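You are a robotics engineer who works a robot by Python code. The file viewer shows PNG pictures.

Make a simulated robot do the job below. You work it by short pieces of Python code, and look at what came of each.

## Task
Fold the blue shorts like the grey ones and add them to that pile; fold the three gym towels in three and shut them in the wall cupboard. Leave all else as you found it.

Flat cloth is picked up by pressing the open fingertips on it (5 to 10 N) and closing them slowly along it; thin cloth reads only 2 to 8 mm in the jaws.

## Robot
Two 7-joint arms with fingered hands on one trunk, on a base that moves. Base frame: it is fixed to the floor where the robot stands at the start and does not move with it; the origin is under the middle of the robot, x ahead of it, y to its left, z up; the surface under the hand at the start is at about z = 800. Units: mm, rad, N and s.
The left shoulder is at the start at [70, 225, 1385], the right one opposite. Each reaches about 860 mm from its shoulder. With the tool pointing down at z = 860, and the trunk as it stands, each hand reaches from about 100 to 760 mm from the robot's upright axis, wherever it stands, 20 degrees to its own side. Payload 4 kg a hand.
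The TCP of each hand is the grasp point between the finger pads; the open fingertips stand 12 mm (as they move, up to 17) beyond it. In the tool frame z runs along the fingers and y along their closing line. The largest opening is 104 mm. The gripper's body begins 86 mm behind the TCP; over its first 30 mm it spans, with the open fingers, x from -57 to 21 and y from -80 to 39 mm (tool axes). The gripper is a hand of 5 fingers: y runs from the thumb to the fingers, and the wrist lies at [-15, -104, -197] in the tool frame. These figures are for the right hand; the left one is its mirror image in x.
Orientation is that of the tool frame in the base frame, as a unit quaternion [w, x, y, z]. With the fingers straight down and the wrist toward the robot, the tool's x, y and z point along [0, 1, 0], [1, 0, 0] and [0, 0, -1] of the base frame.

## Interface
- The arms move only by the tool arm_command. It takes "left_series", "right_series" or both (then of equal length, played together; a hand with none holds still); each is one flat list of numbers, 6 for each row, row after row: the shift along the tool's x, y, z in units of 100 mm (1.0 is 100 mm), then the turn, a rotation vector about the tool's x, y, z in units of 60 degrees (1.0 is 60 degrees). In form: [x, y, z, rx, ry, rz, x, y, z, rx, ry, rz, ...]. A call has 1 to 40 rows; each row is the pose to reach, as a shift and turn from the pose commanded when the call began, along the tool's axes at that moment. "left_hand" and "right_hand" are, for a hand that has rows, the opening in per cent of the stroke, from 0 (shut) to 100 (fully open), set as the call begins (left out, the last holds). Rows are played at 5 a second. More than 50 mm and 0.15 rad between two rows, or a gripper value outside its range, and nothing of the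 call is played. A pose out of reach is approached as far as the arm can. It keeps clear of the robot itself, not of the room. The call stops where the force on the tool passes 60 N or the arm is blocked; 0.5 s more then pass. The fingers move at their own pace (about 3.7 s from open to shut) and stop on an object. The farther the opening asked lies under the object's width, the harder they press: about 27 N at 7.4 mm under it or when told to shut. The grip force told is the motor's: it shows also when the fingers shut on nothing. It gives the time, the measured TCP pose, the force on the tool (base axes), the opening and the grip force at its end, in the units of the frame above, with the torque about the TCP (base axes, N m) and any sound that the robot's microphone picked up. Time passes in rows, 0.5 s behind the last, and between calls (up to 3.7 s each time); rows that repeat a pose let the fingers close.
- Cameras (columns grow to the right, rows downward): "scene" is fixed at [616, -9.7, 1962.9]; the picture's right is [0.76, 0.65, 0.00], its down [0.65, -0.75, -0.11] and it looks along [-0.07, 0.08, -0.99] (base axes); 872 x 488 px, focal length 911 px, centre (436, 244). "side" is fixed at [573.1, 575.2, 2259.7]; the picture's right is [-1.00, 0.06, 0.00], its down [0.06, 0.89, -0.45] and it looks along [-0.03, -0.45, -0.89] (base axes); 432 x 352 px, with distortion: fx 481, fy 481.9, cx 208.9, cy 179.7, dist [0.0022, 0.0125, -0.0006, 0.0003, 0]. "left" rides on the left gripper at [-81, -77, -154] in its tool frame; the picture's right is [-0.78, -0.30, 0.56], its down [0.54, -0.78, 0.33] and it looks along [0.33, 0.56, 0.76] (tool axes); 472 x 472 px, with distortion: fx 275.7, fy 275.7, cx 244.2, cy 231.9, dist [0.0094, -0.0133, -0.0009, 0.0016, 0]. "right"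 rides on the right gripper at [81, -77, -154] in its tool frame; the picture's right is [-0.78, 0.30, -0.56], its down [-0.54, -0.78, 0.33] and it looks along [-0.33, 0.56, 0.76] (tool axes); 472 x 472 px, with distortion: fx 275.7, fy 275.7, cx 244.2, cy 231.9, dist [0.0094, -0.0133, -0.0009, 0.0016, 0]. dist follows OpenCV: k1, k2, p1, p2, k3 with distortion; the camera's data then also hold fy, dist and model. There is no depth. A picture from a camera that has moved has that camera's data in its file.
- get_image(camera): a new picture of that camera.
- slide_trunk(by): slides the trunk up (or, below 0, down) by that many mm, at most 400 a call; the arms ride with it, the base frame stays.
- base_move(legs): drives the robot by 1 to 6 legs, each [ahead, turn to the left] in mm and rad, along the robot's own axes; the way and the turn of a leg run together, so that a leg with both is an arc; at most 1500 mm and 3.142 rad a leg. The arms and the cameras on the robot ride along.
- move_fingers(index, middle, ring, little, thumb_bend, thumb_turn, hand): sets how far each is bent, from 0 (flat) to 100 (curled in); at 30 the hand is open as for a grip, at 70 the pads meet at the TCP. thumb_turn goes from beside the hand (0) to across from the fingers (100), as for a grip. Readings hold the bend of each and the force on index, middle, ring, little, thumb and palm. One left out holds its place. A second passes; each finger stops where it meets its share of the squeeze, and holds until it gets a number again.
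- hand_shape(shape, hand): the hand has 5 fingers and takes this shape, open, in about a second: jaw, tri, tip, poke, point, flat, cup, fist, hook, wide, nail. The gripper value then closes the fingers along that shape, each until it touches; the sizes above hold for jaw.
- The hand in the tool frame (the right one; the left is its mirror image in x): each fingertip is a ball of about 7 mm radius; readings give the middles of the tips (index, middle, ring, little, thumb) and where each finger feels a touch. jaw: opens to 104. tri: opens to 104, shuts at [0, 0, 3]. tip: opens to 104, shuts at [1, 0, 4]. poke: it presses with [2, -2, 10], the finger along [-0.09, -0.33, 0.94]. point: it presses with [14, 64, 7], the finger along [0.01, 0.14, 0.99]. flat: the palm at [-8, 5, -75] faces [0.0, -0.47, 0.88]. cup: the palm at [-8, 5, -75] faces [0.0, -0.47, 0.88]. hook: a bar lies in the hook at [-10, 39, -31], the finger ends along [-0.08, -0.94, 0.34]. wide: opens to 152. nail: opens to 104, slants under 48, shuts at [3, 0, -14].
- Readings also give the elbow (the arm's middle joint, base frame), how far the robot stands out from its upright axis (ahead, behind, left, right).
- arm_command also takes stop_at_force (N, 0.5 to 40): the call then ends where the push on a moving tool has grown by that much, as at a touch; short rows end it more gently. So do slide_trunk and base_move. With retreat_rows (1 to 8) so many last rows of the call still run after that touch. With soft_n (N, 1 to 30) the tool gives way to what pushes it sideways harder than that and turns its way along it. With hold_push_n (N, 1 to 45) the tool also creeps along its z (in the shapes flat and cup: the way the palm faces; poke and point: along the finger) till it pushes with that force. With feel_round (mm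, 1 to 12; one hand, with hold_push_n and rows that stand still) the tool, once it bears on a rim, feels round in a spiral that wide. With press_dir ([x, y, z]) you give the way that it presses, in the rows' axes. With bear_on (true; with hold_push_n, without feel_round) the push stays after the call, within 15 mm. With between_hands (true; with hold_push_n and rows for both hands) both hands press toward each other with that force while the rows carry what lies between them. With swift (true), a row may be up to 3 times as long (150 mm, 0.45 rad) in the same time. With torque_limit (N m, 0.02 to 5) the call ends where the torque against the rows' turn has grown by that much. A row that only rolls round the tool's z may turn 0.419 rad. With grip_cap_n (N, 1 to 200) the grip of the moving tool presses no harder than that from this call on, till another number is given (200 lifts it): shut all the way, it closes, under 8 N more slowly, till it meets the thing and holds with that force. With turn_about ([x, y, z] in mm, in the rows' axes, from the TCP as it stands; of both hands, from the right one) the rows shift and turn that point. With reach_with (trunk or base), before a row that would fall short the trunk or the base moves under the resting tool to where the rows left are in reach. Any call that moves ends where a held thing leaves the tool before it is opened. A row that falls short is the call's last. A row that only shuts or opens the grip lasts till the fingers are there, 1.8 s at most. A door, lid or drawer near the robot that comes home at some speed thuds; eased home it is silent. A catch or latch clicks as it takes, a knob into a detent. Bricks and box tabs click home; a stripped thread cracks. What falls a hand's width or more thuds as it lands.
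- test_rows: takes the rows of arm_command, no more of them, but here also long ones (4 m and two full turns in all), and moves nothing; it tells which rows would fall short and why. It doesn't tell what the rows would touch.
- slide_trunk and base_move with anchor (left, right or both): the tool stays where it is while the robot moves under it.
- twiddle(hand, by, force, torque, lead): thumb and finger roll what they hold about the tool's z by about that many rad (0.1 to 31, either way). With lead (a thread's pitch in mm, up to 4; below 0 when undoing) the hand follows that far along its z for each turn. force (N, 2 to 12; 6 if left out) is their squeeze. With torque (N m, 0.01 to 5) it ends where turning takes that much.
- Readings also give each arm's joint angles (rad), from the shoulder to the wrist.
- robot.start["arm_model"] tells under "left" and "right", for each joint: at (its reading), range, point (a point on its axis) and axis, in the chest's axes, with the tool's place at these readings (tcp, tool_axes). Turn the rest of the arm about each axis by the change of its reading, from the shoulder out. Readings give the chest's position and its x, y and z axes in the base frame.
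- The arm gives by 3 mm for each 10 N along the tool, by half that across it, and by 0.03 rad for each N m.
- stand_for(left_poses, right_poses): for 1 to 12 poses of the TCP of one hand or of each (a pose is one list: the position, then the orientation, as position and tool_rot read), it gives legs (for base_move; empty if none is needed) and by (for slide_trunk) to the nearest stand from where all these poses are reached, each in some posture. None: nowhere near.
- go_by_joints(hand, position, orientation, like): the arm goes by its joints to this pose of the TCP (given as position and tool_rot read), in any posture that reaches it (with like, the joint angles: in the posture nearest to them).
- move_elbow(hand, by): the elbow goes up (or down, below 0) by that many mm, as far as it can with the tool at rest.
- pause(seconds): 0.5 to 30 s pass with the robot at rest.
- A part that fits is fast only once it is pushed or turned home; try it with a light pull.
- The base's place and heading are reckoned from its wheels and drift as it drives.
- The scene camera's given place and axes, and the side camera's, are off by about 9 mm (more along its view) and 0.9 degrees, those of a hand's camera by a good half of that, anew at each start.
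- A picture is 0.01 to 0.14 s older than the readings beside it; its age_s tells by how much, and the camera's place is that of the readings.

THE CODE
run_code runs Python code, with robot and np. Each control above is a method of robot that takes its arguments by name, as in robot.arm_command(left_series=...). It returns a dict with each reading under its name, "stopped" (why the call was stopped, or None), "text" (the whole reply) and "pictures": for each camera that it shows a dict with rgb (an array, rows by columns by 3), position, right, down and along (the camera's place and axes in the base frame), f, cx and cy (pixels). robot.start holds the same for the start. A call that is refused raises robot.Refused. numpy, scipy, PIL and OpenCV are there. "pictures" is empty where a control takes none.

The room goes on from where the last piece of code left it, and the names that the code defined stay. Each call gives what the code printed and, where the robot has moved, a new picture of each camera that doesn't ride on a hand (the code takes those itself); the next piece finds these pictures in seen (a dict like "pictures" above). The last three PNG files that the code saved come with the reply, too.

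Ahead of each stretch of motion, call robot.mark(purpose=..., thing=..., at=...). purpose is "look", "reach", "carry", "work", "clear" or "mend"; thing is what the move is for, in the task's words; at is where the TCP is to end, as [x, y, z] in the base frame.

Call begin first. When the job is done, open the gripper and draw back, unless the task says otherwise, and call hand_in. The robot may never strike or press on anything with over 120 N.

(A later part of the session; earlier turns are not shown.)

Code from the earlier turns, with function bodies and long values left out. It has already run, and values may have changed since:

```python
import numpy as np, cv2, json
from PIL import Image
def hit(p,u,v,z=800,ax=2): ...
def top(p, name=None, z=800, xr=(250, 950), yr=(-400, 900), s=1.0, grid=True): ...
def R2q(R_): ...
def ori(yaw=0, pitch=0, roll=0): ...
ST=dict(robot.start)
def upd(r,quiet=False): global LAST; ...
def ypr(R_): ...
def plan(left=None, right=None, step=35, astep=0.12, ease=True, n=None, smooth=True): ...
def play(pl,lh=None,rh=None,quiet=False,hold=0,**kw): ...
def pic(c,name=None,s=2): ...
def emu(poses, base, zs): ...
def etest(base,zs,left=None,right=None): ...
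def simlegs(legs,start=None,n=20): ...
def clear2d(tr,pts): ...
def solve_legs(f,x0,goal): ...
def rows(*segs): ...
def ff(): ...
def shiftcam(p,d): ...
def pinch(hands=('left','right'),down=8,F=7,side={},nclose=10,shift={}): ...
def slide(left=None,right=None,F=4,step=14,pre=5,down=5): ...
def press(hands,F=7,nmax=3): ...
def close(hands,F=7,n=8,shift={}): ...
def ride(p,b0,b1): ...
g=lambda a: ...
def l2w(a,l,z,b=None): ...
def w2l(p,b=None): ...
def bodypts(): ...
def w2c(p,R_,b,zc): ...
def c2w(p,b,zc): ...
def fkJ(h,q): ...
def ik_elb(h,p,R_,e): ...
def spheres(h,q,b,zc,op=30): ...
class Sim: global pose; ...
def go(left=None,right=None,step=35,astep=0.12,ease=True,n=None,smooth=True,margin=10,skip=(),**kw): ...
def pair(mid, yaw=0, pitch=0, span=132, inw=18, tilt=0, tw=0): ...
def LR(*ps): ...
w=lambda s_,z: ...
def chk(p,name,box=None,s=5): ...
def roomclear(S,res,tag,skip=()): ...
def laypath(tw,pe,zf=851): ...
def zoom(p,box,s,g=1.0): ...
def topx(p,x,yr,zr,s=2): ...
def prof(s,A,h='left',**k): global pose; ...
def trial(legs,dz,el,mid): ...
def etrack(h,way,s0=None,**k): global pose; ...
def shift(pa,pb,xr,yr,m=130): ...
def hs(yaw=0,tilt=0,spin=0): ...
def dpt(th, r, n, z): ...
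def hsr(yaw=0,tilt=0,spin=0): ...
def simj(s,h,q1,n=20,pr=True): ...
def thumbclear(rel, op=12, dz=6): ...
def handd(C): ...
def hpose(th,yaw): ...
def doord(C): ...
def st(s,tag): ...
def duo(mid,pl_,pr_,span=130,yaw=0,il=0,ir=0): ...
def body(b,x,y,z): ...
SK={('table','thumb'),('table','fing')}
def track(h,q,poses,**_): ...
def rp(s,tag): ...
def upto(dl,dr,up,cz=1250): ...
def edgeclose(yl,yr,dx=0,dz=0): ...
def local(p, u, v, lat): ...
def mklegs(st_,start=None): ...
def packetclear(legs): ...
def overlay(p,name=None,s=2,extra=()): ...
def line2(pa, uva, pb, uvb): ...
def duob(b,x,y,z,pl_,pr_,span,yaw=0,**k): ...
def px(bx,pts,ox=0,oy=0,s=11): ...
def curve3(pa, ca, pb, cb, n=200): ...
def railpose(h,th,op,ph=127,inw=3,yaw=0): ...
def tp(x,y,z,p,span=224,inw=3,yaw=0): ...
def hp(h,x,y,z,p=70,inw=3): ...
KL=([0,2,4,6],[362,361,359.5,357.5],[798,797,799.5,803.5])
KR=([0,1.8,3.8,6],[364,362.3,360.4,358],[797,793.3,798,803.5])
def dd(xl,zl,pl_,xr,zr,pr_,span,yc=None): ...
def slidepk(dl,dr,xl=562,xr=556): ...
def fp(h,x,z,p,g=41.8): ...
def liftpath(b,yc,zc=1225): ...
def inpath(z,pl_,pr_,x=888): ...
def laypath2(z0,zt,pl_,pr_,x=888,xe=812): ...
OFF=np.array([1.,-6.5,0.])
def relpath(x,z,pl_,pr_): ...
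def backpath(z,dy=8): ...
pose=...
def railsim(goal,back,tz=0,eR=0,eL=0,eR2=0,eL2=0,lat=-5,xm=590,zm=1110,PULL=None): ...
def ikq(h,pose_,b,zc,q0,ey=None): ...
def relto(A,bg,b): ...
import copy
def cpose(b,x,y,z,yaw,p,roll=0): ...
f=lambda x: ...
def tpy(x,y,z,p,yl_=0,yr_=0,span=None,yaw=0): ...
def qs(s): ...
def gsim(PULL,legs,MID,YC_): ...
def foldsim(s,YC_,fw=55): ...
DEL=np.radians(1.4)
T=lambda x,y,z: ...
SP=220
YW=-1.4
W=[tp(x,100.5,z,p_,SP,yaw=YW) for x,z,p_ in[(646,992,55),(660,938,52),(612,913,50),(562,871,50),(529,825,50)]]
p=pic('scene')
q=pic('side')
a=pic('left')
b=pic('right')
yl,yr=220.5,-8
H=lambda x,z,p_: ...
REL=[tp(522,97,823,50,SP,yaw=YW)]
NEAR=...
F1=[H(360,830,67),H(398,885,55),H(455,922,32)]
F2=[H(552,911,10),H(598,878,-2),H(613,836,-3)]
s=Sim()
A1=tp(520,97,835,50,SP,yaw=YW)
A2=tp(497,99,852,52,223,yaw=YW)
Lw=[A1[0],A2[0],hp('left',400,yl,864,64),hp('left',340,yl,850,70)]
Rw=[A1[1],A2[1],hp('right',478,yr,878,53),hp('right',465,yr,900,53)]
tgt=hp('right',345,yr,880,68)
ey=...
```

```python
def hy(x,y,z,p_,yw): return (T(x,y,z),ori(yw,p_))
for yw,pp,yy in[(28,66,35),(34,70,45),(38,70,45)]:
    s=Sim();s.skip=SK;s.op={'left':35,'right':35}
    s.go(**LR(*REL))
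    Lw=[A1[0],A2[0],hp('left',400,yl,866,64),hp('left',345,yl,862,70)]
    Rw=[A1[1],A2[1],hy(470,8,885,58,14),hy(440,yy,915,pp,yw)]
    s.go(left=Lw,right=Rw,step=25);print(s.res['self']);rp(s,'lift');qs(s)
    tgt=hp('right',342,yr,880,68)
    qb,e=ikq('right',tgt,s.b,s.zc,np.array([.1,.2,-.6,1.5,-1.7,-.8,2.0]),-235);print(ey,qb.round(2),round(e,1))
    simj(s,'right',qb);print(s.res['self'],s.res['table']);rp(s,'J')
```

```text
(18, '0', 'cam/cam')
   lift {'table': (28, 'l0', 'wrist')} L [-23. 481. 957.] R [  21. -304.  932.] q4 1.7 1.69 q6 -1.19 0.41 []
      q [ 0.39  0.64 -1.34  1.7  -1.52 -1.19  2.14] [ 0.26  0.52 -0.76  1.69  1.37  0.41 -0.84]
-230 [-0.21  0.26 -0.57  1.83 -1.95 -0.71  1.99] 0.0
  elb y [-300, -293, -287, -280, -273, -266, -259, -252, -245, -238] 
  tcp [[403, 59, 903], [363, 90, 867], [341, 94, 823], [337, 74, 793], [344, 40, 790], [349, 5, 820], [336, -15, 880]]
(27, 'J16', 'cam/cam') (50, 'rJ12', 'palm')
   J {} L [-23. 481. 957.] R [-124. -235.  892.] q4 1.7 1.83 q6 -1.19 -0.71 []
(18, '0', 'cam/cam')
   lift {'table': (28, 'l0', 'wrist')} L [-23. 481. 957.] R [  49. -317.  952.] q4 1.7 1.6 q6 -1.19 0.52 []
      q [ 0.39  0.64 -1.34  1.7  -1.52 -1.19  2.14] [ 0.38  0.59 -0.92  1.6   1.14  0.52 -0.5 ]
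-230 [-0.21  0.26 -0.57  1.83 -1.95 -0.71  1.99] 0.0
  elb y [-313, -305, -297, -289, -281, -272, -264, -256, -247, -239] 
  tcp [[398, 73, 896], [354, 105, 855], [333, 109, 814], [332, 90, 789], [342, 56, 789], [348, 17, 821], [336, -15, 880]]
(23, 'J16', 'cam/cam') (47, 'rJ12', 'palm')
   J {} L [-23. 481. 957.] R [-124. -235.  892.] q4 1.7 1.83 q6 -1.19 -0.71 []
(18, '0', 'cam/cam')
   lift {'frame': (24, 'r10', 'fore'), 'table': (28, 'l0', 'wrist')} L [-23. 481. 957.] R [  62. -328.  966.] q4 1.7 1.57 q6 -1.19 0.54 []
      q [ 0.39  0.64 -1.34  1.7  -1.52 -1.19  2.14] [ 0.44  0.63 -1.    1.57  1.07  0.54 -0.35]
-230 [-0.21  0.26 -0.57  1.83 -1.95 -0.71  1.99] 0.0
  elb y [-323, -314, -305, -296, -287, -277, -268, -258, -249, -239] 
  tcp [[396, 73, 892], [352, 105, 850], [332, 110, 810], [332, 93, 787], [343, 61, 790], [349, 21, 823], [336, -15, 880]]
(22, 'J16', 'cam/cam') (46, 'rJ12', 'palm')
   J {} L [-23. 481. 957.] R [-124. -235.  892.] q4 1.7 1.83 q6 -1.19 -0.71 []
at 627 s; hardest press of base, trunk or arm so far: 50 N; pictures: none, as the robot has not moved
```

```python
Lw=[A1[0],A2[0],hp('left',420,yl,875,61),hp('left',352,yl+4,880,68)]
Rw=[A1[1],A2[1],hp('right',480,yr,882,52),hp('right',468,yr,912,51)]
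s=Sim();s.skip=SK;s.op={'left':35,'right':35};s.go(**LR(*REL));s.go(left=Lw,right=Rw,step=25);rp(s,'lift');qs(s)
for ey,z,pp in[(-200,925,66),(-200,935,60),(-180,920,62)]:
    s2=copy.deepcopy(s);tgt=hp('right',352,yr,z,pp)
    qb,e=ikq('right',tgt,s.b,s.zc,np.array([.1,.2,-.6,1.5,-1.7,-.8,2.0]),ey);print(ey,qb.round(2),round(e,1))
    simj(s2,'right',qb);print(s2.res['self'],s2.res['table']);rp(s2,'J')
```

```text
lift {'table': (28, 'l0', 'wrist')} L [-21. 490. 966.] R [  18. -252.  910.] q4 1.78 1.8 q6 -1.15 0.76 []
      q [ 0.41  0.68 -1.32  1.78 -1.44 -1.15  2.07] [ 0.24  0.35 -0.64  1.8   2.27  0.76 -1.87]
-200 [-0.25  0.14 -0.44  1.99 -1.79 -0.5   1.74] 0.0
  elb y [-249, -244, -239, -234, -228, -223, -218, -213, -207, -202] 
  tcp [[451, 1, 963], [410, 48, 1004], [366, 95, 992], [343, 112, 945], [343, 90, 900], [351, 38, 889], [346, -15, 925]]
(31, 'J16', 'cam/cam') (114, 'lJ1', 'palm')
   J {} L [-21. 490. 966.] R [-141. -200.  889.] q4 1.78 1.99 q6 -1.15 -0.5 []
-200 [-0.24  0.14 -0.44  2.09 -1.37 -0.51  1.32] 0.0
  elb y [-249, -244, -239, -234, -228, -223, -218, -213, -207, -202] 
  tcp [[451, 2, 962], [410, 47, 1008], [366, 92, 1008], [340, 113, 975], [336, 99, 935], [345, 51, 915], [346, -15, 935]]
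(48, 'J16', 'cam/cam') (114, 'lJ1', 'palm')
   J {} L [-21. 490. 966.] R [-137. -200.  888.] q4 1.78 2.09 q6 -1.15 -0.51 []
-180 [-0.28  0.07 -0.39  2.02 -1.63 -0.42  1.55] 0.0
  elb y [-248, -241, -234, -227, -220, -212, -205, -198, -190, -183] 
  tcp [[452, -1, 962], [412, 41, 1008], [370, 85, 1006], [346, 107, 969], [343, 93, 925], [349, 45, 903], [346, -15, 920]]
(37, 'J16', 'cam/cam') (114, 'lJ1', 'palm')
   J {} L [-21. 490. 966.] R [-152. -180.  889.] q4 1.78 2.02 q6 -1.15 -0.42 []
at 627 s; hardest press of base, trunk or arm so far: 50 N; pictures: none, as the robot has not moved
```

```python
r=go(**LR(*REL),skip=SK,n=2,quiet=True)
robot.mark(purpose='clear',thing='green gym towel',at=[468,yr,912])
W=[tp(522-dx,97,823+dz,50,SP,yaw=YW) for dx,dz in[(0,1.5),(0,3.5),(0.5,5.5),(1,7.5),(3,10)]]
pl1={'left':[w[0] for w in W],'right':[w[1] for w in W]}
A3=tp(506,98,839,51,222,yaw=YW)
Lw=[A3[0],hp('left',485,yl-6,856,53),hp('left',420,yl,875,61),hp('left',352,yl+4,880,68)]
Rw=[A3[1],hp('right',490,yr-4,855,52),hp('right',478,yr,882,52),hp('right',468,yr,912,51)]
old=pose;pose=lambda h_:pl1[h_][-1]
try: pl2=plan(left=Lw,right=Rw,step=24)
finally: pose=old
r=play({h:pl1[h]+pl2[h] for h in pl1},lh=34,rh=34)
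print(ST['left_joint angles'],ST['right_joint angles'])
p=pic('scene');q=pic('side');Image.fromarray(np.hstack([top(q,None,xr=(300,700),yr=(-100,300),s=2,z=806),top(p,None,xr=(300,700),yr=(-100,300),s=2,z=806)])).save('a.png')
s=Sim();s.skip=SK;tgt=hp('right',352,yr,922,62)
qb,e=ikq('right',tgt,s.b,s.zc,np.array([.1,.2,-.6,1.5,-1.7,-.8,2.0]),-190);print(qb.round(2),round(e,1))
simj(s,'right',qb);print(s.res['self'],s.res['table']);rp(s,'J')
```

```text
t 631.4 stopped: None base [-168.2, 60.4, 0.081] chest z 1211.5
  left [351.3, 217.7, 880.9] ypr [-3.  68.1 -1. ] F [0.1, 2.1, 3.2] open 36.9 grip 0.1 elb [-24.0, 491.0, 966.0]
  right [462.5, -18.0, 911.4] ypr [ 2.4 51.1  1.9] F [1.2, -1.7, 0.7] open 35.5 grip 0.1 elb [18.0, -253.0, 911.0]
  extra {"left joints allow a turn about the tool's z of": [5.061, -2.793], "right joints allow a turn about the tool's z of": [0.873, -2.094], 'hardest press of base, trunk or arm so far': '50 N', 'stops so far': 2}
[0.401, 0.679, -1.307, 1.778, -1.443, -1.141, 2.073] [0.244, 0.351, -0.646, 1.794, 2.262, 0.763, -1.859]
[-0.26  0.1  -0.41  2.02 -1.6  -0.46  1.53] 0.0
  elb y [-249, -243, -237, -230, -224, -218, -212, -205, -199, -193] 
  tcp [[452, 1, 961], [411, 45, 1005], [369, 90, 1001], [344, 111, 963], [341, 94, 919], [348, 46, 900], [346, -15, 922]]
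(38, 'J16', 'cam/cam') (115, 'lJ20', 'palm')
   J {} L [-23. 491. 966.] R [-146. -190.  889.] q4 1.78 2.02 q6 -1.14 -0.46 []
at 631 s; hardest press of base, trunk or arm so far: 50 N; pictures: scene, side, a.png
```

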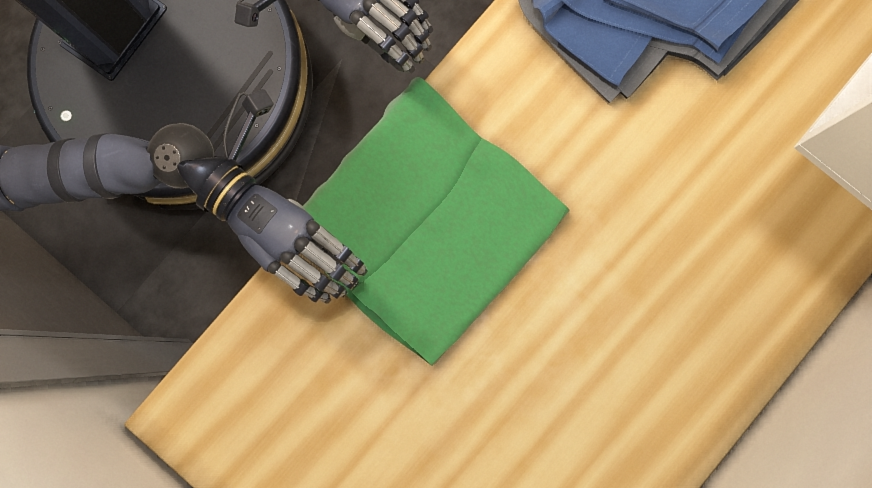

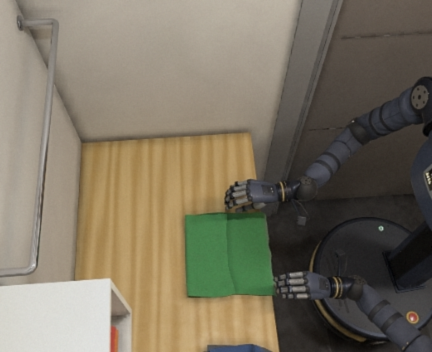

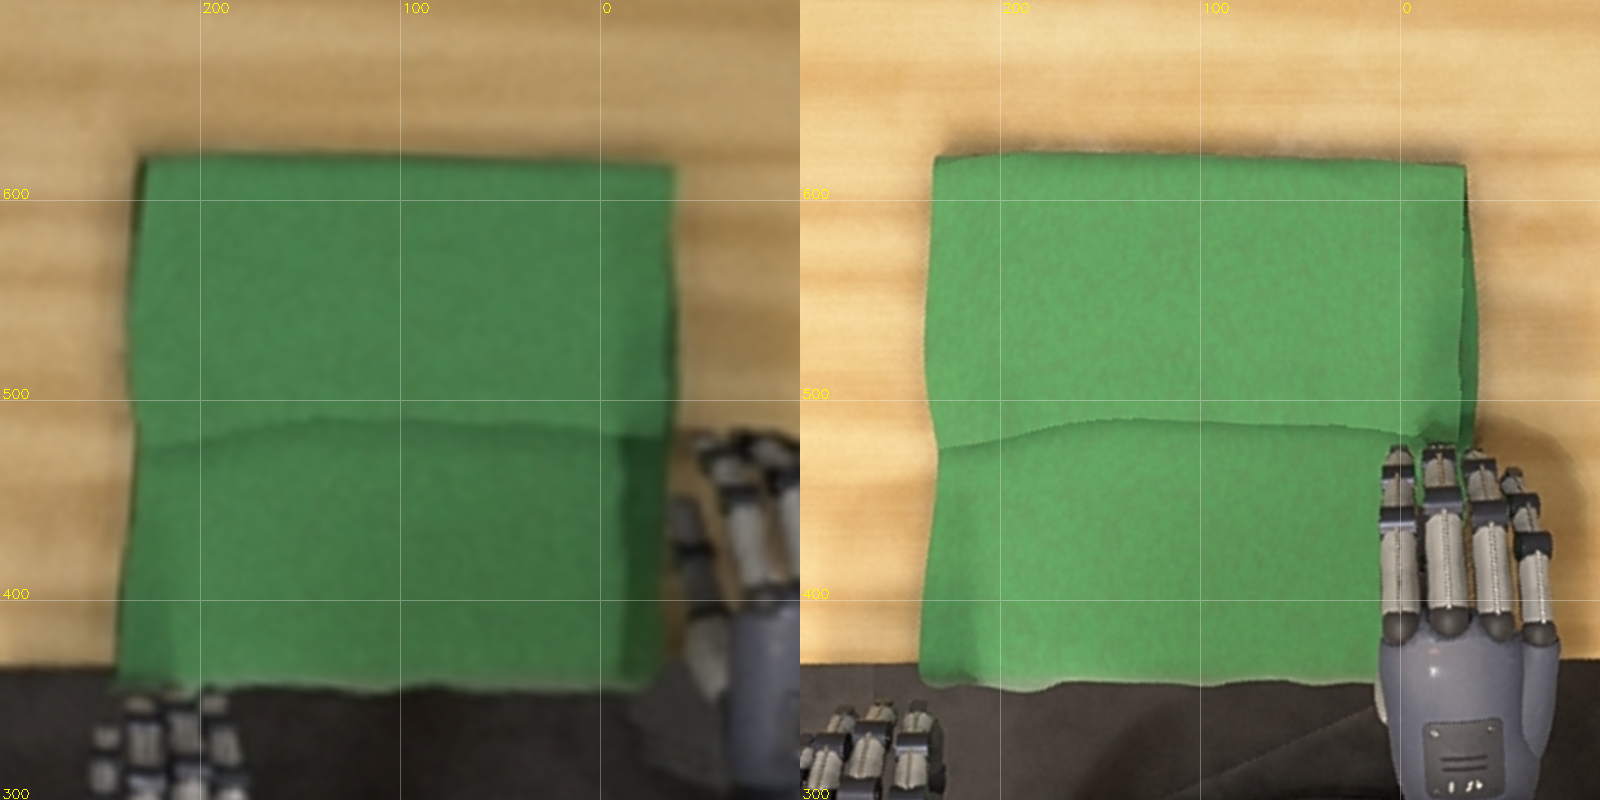

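```python
a=pic('left');b=pic('right')
Image.fromarray(np.hstack([zoom(a,(0,0,472,472),2,.8),zoom(b,(0,0,472,472),2,.8)])).save('b.png')
```

```text
at 631 s; hardest press of base, trunk or arm so far: 50 N; pictures: b.png
```

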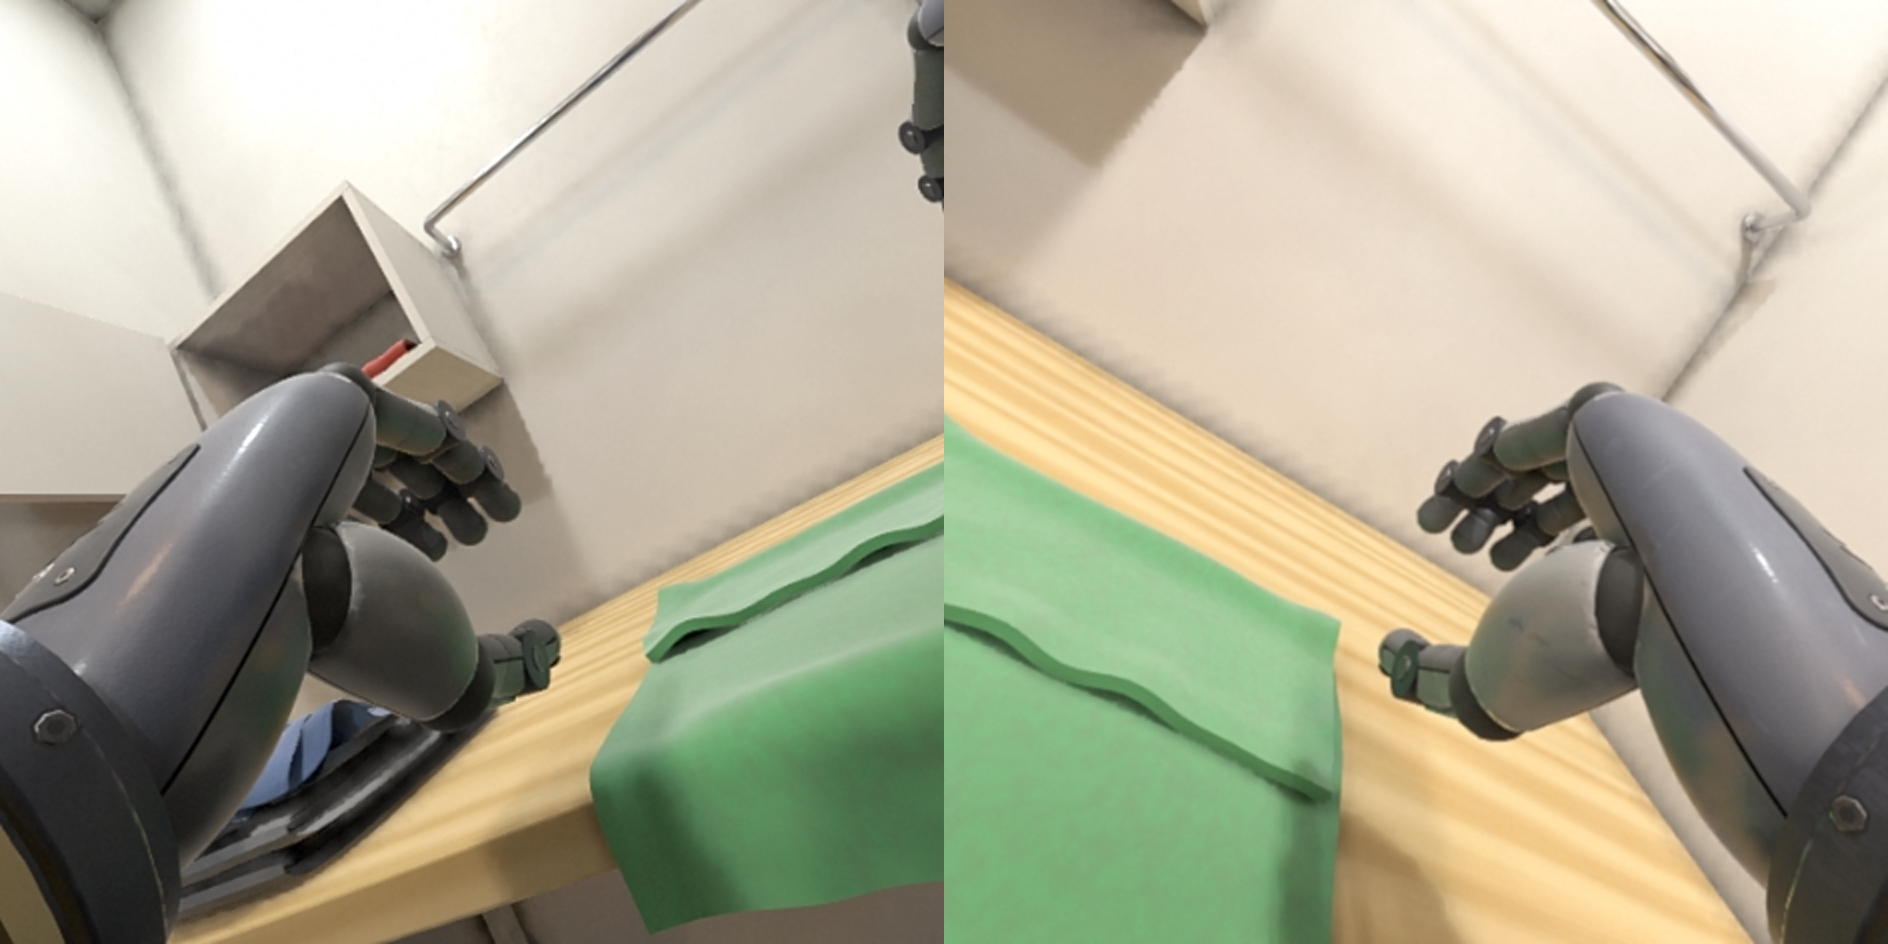

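```python
for u,v in[(652,934),(760,912),(850,900),(940,882)]:
    print([(hit(a,u/2,v/2,x,0)-OFF).round().tolist() for x in(350,357)])
print('edge top',(hit(a,300/2,895/2,367,0)-OFF).round(),(hit(a,590/2,795/2,367,0)-OFF).round(),'bottom',(hit(a,615/2,868/2,367,0)-OFF).round(),(hit(a,400/2,940/2,367,0)-OFF).round())
print('flap hem',[(hit(a,u/2,v/2,806)-OFF).round().tolist() for u,v in[(655,662),(760,612),(900,545)]],[(hit(b,(u-944)/2,v/2,806)-OFF).round().tolist() for u,v in[(1322,800),(1180,732),(1060,678)]])
```

```text
[[353.0, 242.0, 765.0], [360.0, 245.0, 761.0]]
[[353.0, 209.0, 763.0], [360.0, 211.0, 758.0]]
[[353.0, 186.0, 759.0], [360.0, 187.0, 755.0]]
[[353.0, 164.0, 757.0], [360.0, 164.0, 753.0]]
edge top [370. 385. 805.] [370. 246. 800.] bottom [370. 250. 777.] [370. 345. 777.]
flap hem [[483.0, 229.0, 806.0], [486.0, 171.0, 806.0], [491.0, 101.0, 806.0]] [[477.0, -25.0, 806.0], [482.0, 35.0, 806.0], [485.0, 81.0, 806.0]]
at 631 s; hardest press of base, trunk or arm so far: 50 N; pictures: none, as the robot has not moved
```

```python
def thz(h,p_=50):
    t_=np.array(ST[h+'_fingertips'][4]);return ori(0,p_).apply(t_)
print(thz('left'),thz('right'))
zl=807+7-thz('left')[2];zr=807+7-thz('right')[2];print(zl,zr)
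Lw=[hp('left',440,214,884,60),hp('left',530,208,864,51),hp('left',552,208,846,50),hp('left',553,208,zl,50)]
Rw=[hp('right',500,-6,895,51),hp('right',538,-6,866,50),hp('right',550,-6,846,50),hp('right',550,-6,zr,50)]
robot.mark(purpose='mend',thing='green gym towel',at=[574,101,835])
pl1=plan(left=Lw,right=Rw,step=26)
n=5;u=np.array([.1,.35,.65,.9,1])
pl1['left']+=[hp('left',553+21*t,208,zl,50) for t in np.r_[0,u]];pl1['right']+=[hp('right',550+24*t,-6,zr,50) for t in np.r_[0,u]]
s=Sim();s.skip=SK;s.play(pl1);rp(s,'slide');qs(s)
r=play(pl1)
p=pic('scene');q=pic('side');Image.fromarray(np.hstack([top(q,None,xr=(300,700),yr=(-100,300),s=2,z=806),top(p,None,xr=(300,700),yr=(-100,300),s=2,z=806)])).save('a.png')
```

```text
[-14.45397192   0.         -22.20388921] [-14.33774008   0.2        -21.90979711]
836.203889205026 835.9097971111217
   slide {} L [111. 379. 989.] R [  84. -197.  927.] q4 1.0 1.18 q6 -0.63 0.5 []
      q [ 0.79  0.27 -1.22  1.   -1.05 -0.63  2.07] [ 0.46  0.19 -0.61  1.18  1.93  0.5  -1.45]
t 635.1 stopped: None base [-168.2, 60.4, 0.081] chest z 1211.2
  left [573.1, 195.5, 835.7] ypr [-2.5 49.9 -1.5] F [1.2, 1.9, 4.9] open 36.3 grip 0.1 elb [112.0, 380.0, 991.0]
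  right [567.5, -19.3, 836.7] ypr [ 2.3 49.9  2.1] F [1.3, 0.4, 1.8] open 35.7 grip 0.1 elb [84.0, -198.0, 927.0]
  extra {"left joints allow a turn about the tool's z of": [1.396, -2.618], "right joints allow a turn about the tool's z of": [1.047, -5.061], 'hardest press of base, trunk or arm so far': '50 N', 'stops so far': 2}
at 635 s; hardest press of base, trunk or arm so far: 50 N; pictures: scene, side, a.png
```

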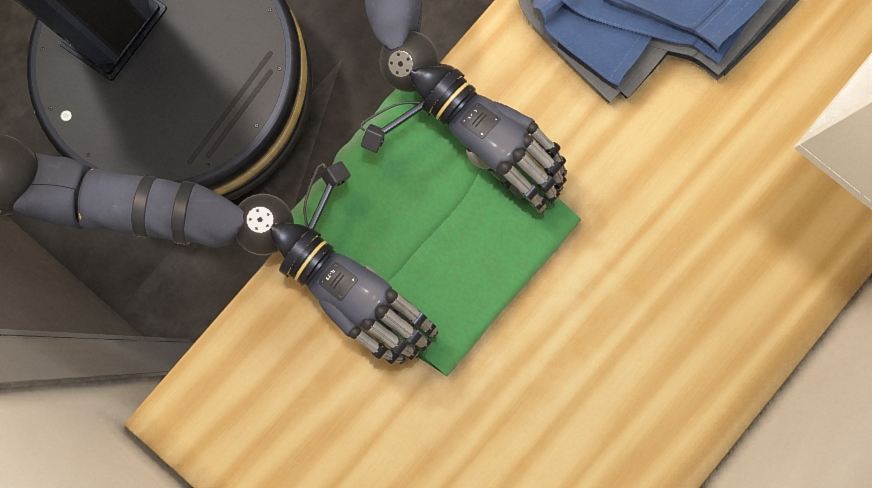

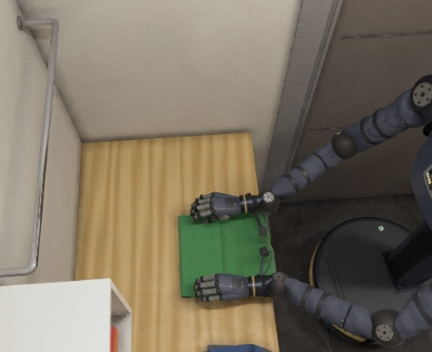

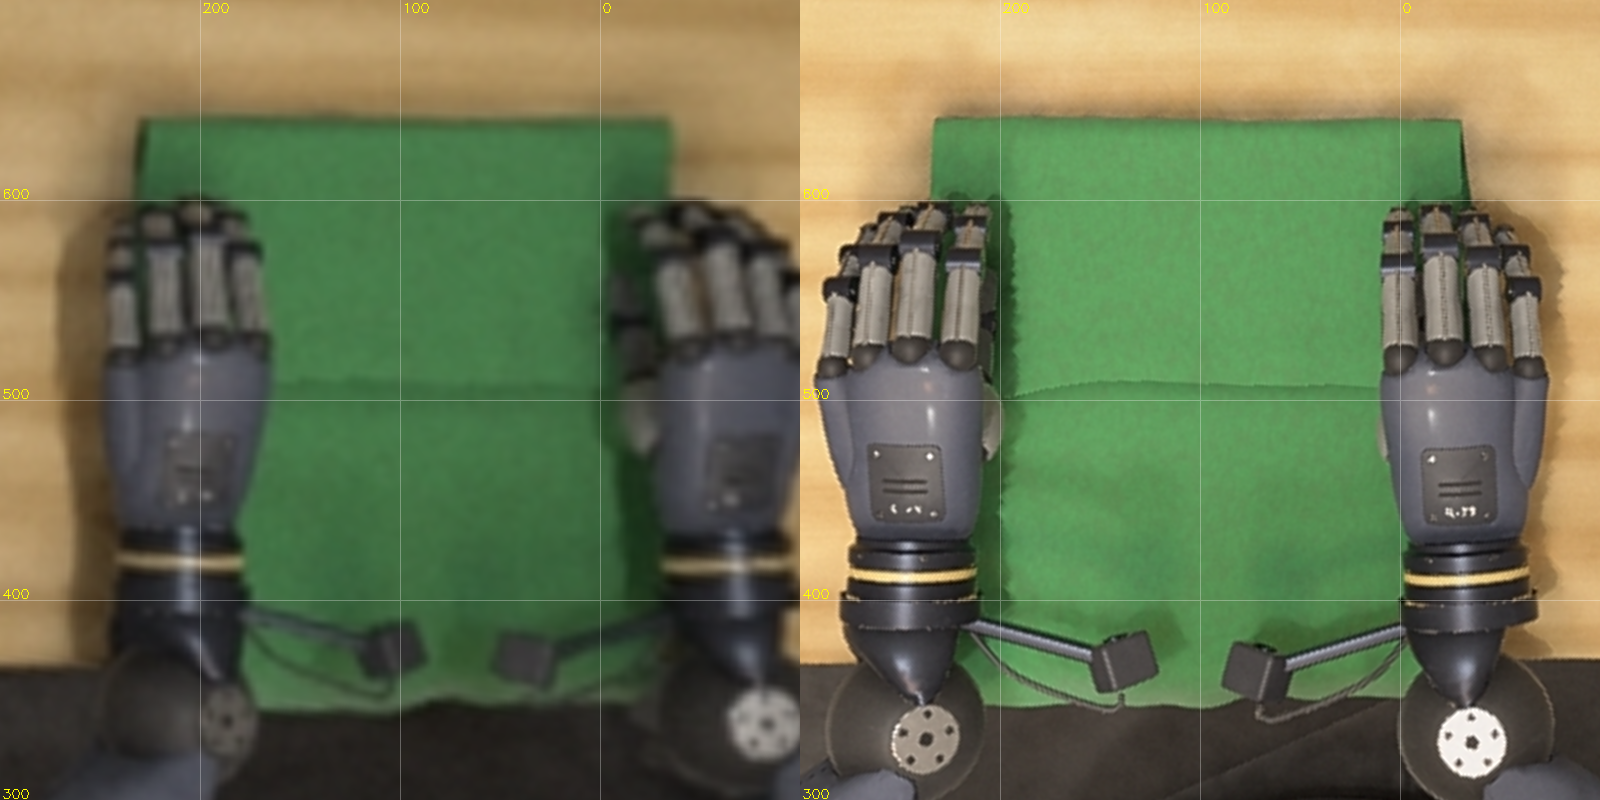

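```python
pl1={'left':[hp('left',577,208,zl,50)]*2+[hp('left',577,208,zl+dz,50) for dz in(4,13)],'right':[hp('right',578,-6,zr,50)]*2+[hp('right',578,-6,zr+dz,50) for dz in(4,13)]}
Lw=[hp('left',560,209,868,51),hp('left',460,216,884,59),hp('left',352,yl+4,880,68)]
Rw=[hp('right',562,-6,868,50),hp('right',515,-7,898,51),hp('right',468,yr,912,51)]
old=pose;pose=lambda h_:pl1[h_][-1]
try: pl2=plan(left=Lw,right=Rw,step=32)
finally: pose=old
robot.mark(purpose='reach',thing='green gym towel',at=[360,106,800])
r=play({h:pl1[h]+pl2[h] for h in pl1})
s=Sim();s.skip=SK;tgt=hp('right',352,yr,922,62)
qb,e=ikq('right',tgt,s.b,s.zc,np.array([.1,.2,-.6,1.5,-1.7,-.8,2.0]),-190);print(qb.round(2),round(e,1))
simj(s,'right',qb);print(s.res['self'],s.res['table']);rp(s,'J')
p=pic('scene');q=pic('side');Image.fromarray(np.hstack([top(q,None,xr=(300,700),yr=(-100,300),s=2,z=806),top(p,None,xr=(300,700),yr=(-100,300),s=2,z=806)])).save('a.png')
a=pic('left');Image.fromarray(zoom(a,(0,0,472,472),2,.8)).save('b.png')
```

```text
t 638.4 stopped: None base [-168.2, 60.4, 0.081] chest z 1211.5
  left [352.4, 216.4, 879.3] ypr [-2.8 68.  -1.4] F [0.9, 3.0, 4.0] open 36.1 grip 0.0 elb [-24.0, 488.0, 964.0]
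  right [462.9, -18.0, 911.1] ypr [ 2.3 50.9  1.5] F [0.2, -1.3, 1.4] open 34.6 grip 0.2 elb [19.0, -252.0, 911.0]
  extra {"left joints allow a turn about the tool's z of": [5.061, -2.618], "right joints allow a turn about the tool's z of": [0.873, -2.094], 'hardest press of base, trunk or arm so far': '50 N', 'stops so far': 2}
[-0.26  0.1  -0.41  2.02 -1.6  -0.46  1.53] 0.0
  elb y [-249, -243, -237, -230, -224, -218, -212, -205, -199, -193] 
  tcp [[452, 0, 961], [412, 44, 1006], [369, 89, 1002], [344, 110, 964], [341, 95, 920], [348, 46, 900], [346, -15, 922]]
(37, 'J17', 'cam/cam') (113, 'lJ20', 'palm')
   J {} L [-23. 488. 964.] R [-146. -190.  889.] q4 1.77 2.02 q6 -1.14 -0.46 []
at 638 s; hardest press of base, trunk or arm so far: 50 N; pictures: scene, side, a.png, b.png
```

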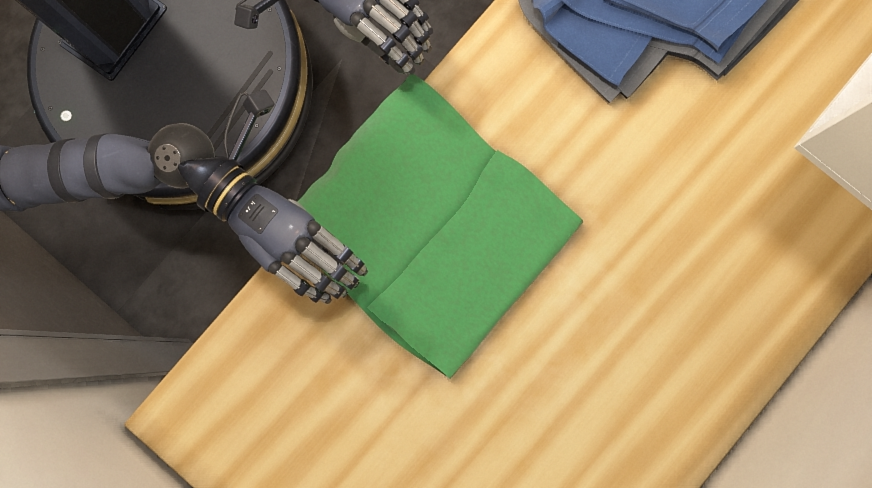

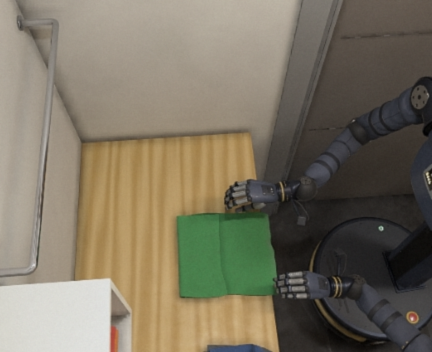

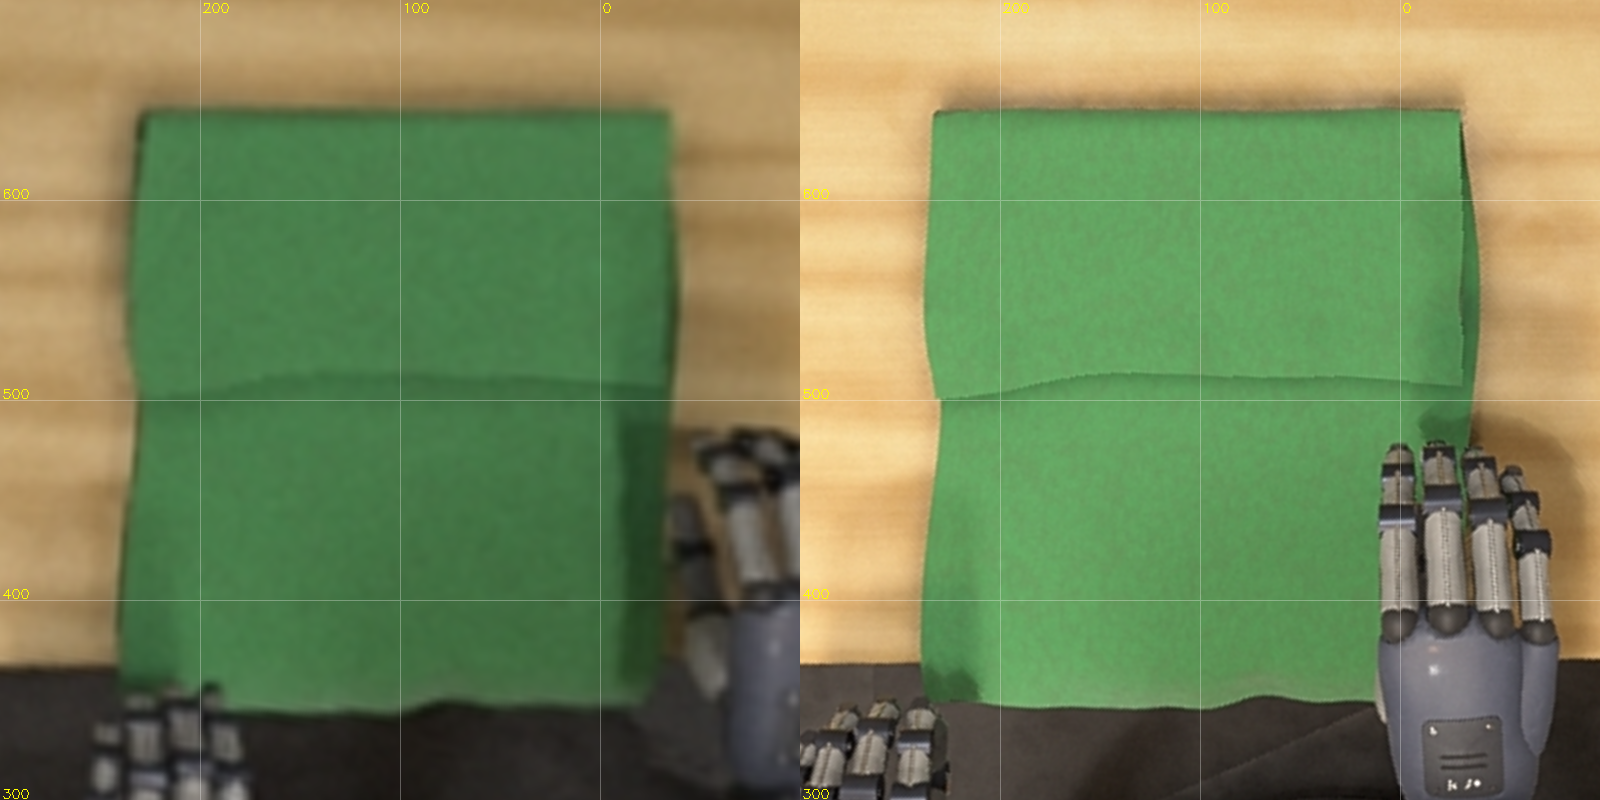

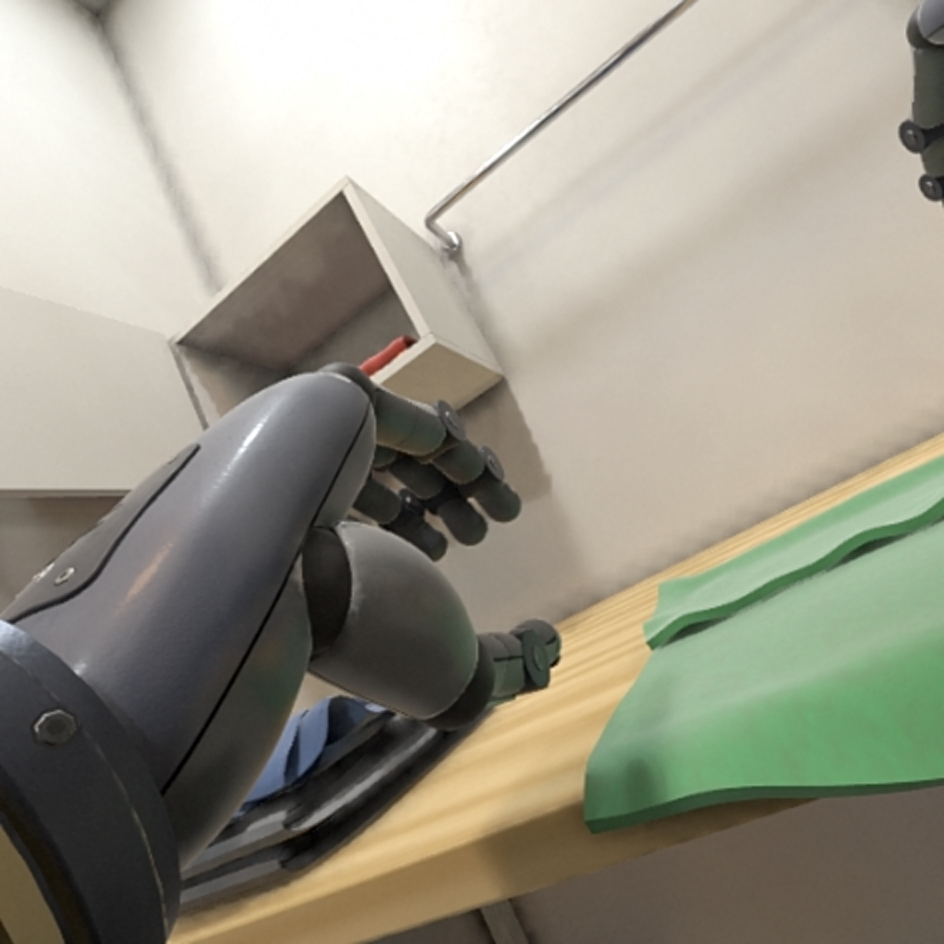

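```python
r=upd(robot.go_by_joints(hand='right',position=tgt[0].round(1).tolist(),orientation=list(map(float,R2q(tgt[1]))),like=qb.round(3).tolist()))
print(ST['left_joint angles'],ST['right_joint angles'])
p=pic('scene');q=pic('side');Image.fromarray(np.hstack([top(q,None,xr=(300,700),yr=(-100,300),s=2,z=800),top(p,None,xr=(300,700),yr=(-100,300),s=2,z=800)])).save('a.png')
a=pic('left');b=pic('right');N1=(a,b)
Image.fromarray(np.hstack([zoom(a,(0,0,472,472),2,.8),zoom(b,(0,0,472,472),2,.8)])).save('b.png')
```

```text
t 643.7 stopped: None base [-168.2, 60.4, 0.081] chest z 1211.6
  left [352.4, 216.6, 879.2] ypr [-2.7 67.9 -1.4] F [1.8, 3.5, 5.6] open 36.1 grip 0.1 elb [-24.0, 488.0, 964.0]
  right [347.0, -15.1, 922.3] ypr [ 2.7 62.2  1.4] F [1.4, -0.3, -0.2] open 34.6 grip 0.1 elb [-121.0, -228.0, 891.0]
  extra {'hardest press of base, trunk or arm so far': '50 N', 'stops so far': 2}
[0.394, 0.668, -1.297, 1.77, -1.445, -1.14, 2.075] [-0.195, 0.232, -0.524, 2.019, -1.518, -0.607, 1.541]
at 644 s; hardest press of base, trunk or arm so far: 50 N; pictures: scene, side, a.png, b.png
```

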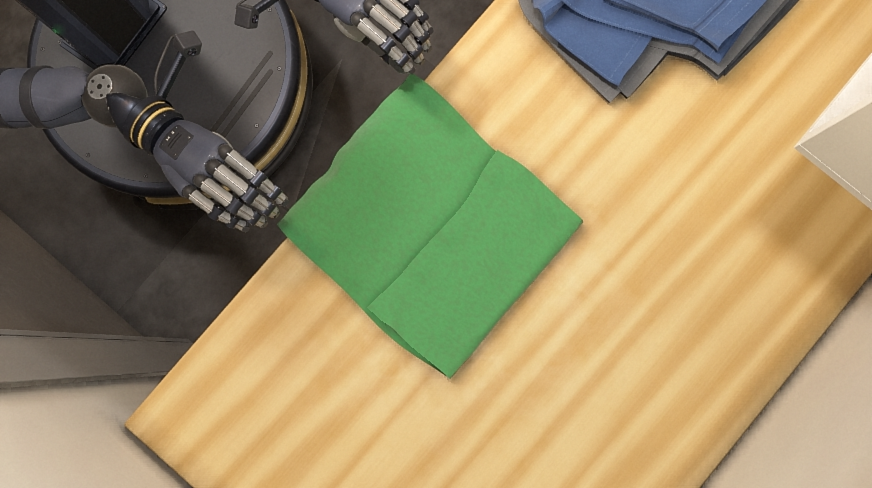

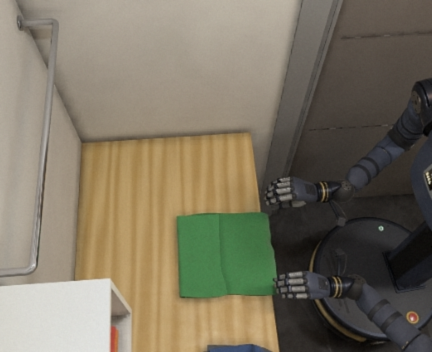

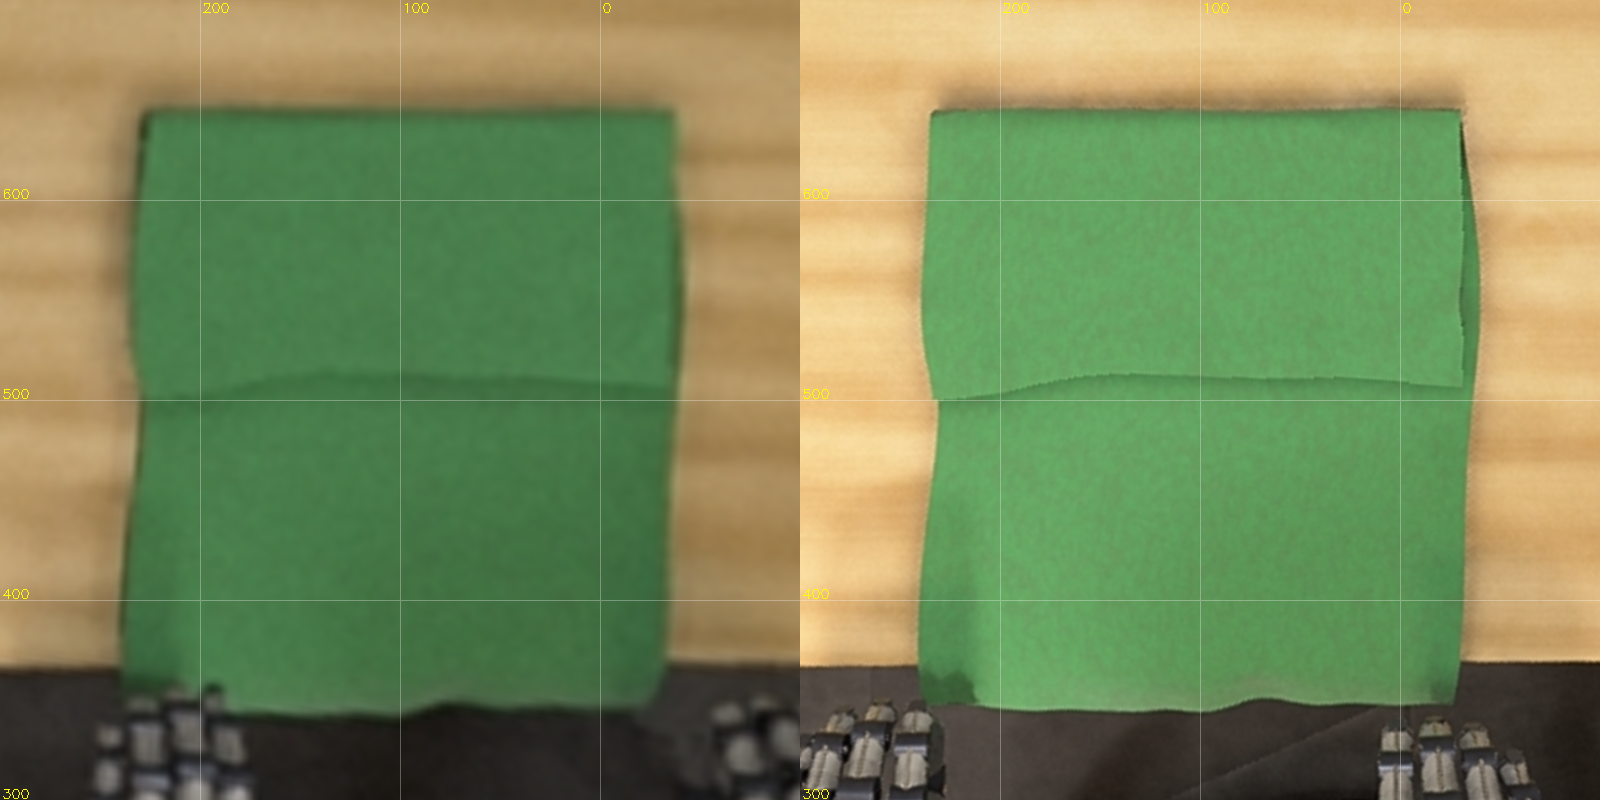

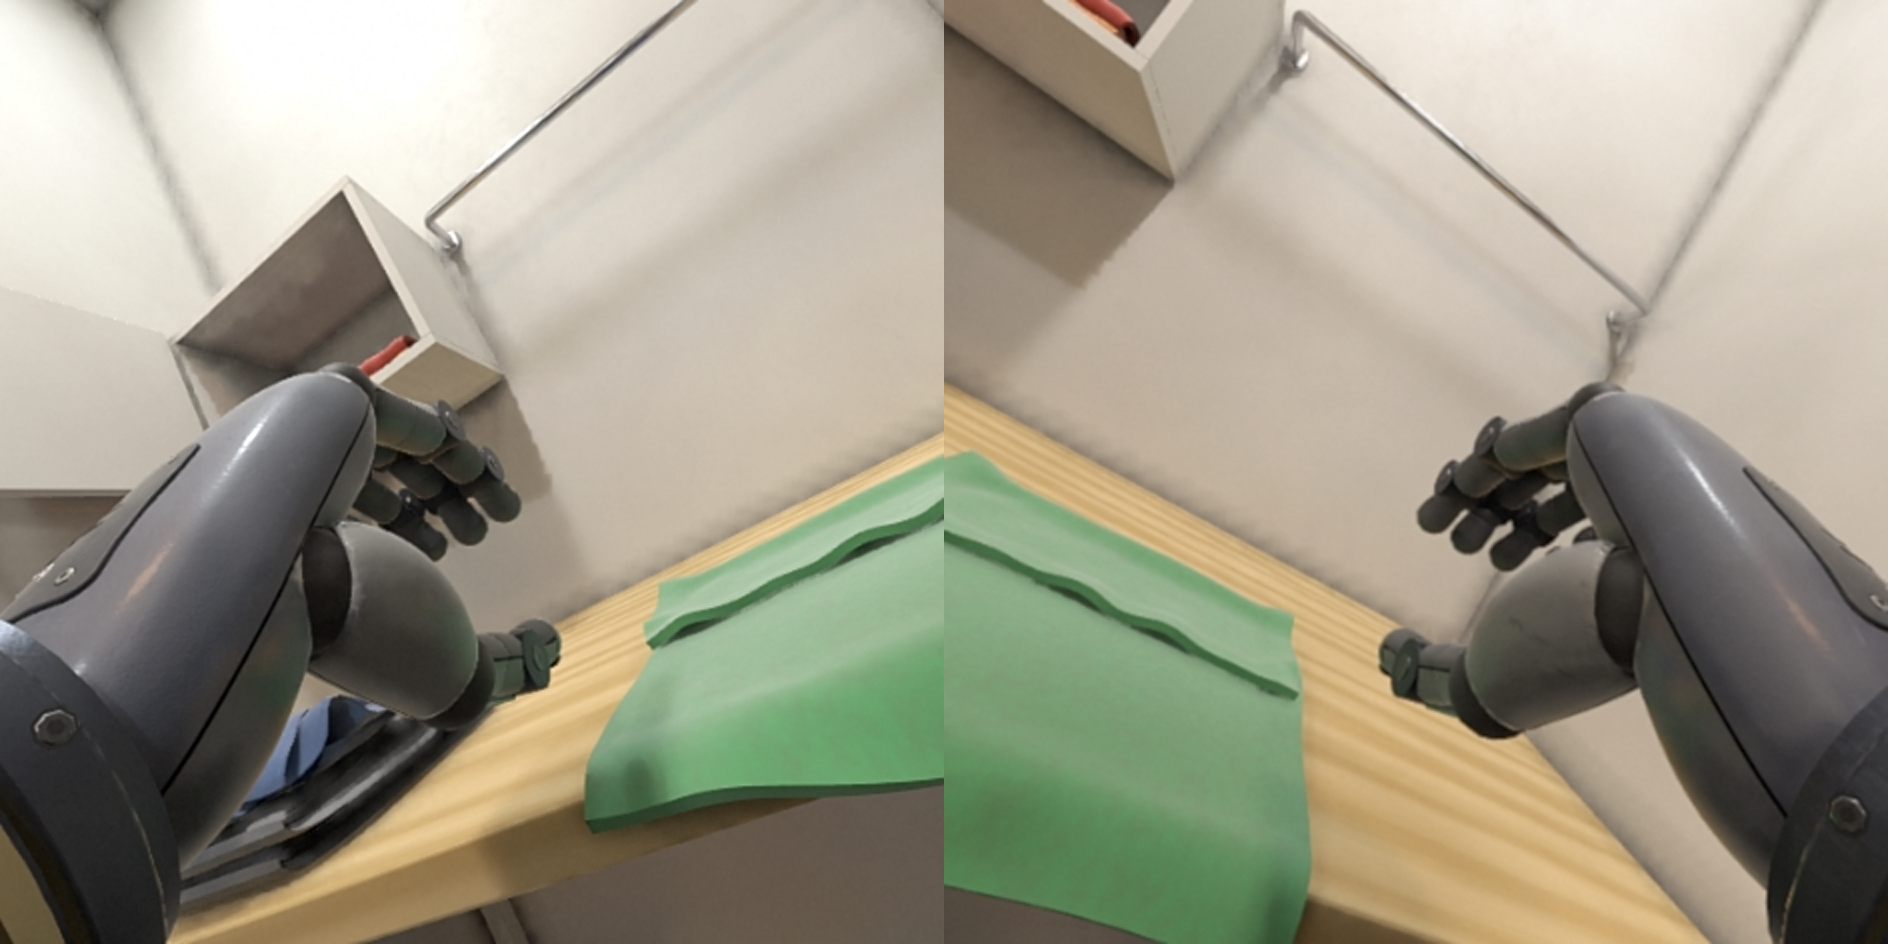

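```python
def Ti(X):
    X=np.array(X,float)-OFF;return np.array([X[0]-DEL*(X[1]-100),X[1]+DEL*(X[0]-560),X[2]]).round(1)
print('L hem',[Ti(hit(a,u/2,v/2,348,0)).tolist() for u,v in[(592,830),(660,815),(740,798),(850,793),(940,788)]])
print('R hem',[Ti(hit(b,(u-944)/2,v/2,345,0)).tolist() for u,v in[(950,886),(1080,906),(1190,936)]])
print('L edge',[Ti(hit(a,u/2,v/2,800)).tolist() for u,v in[(300,893),(560,803)]],'R edge',[Ti(hit(b,(u-944)/2,v/2,800)).tolist() for u,v in[(1315,895),(1430,935)]])
print('R side',[Ti(hit(b,(u-944)/2,v/2,803)).tolist() for u,v in[(1310,870),(1302,740)]],'L side',[Ti(hit(a,u/2,v/2,803)).tolist() for u,v in[(586,775),(620,705)]])
print(KL,KR)
chk(p,'c.png',box=(190,20,450,260),s=4)
```

```text
L hem [[347.6, 235.6, 796.4], [348.1, 213.9, 794.1], [348.7, 190.8, 791.4], [349.3, 164.7, 783.9], [349.8, 145.3, 778.3]]
R hem [[348.6, 72.1, 780.0], [349.4, 38.1, 785.2], [350.2, 3.8, 785.8]]
L edge [[371.4, 388.4, 800.0], [365.2, 250.8, 800.0]] R edge [[364.7, -34.1, 800.0], [364.7, -84.3, 800.0]]
R side [[371.7, -30.9, 803.0], [468.9, -35.4, 803.0]] L side [[371.8, 240.3, 803.0], [436.3, 239.2, 803.0]]
([0, 2, 4, 6], [362, 361, 359.5, 357.5], [798, 797, 799.5, 803.5]) ([0, 1.8, 3.8, 6], [364, 362.3, 360.4, 358], [797, 793.3, 798, 803.5])
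box (190, 20, 450, 260) mm/px 0.305
at 644 s; hardest press of base, trunk or arm so far: 50 N; pictures: c.png
```

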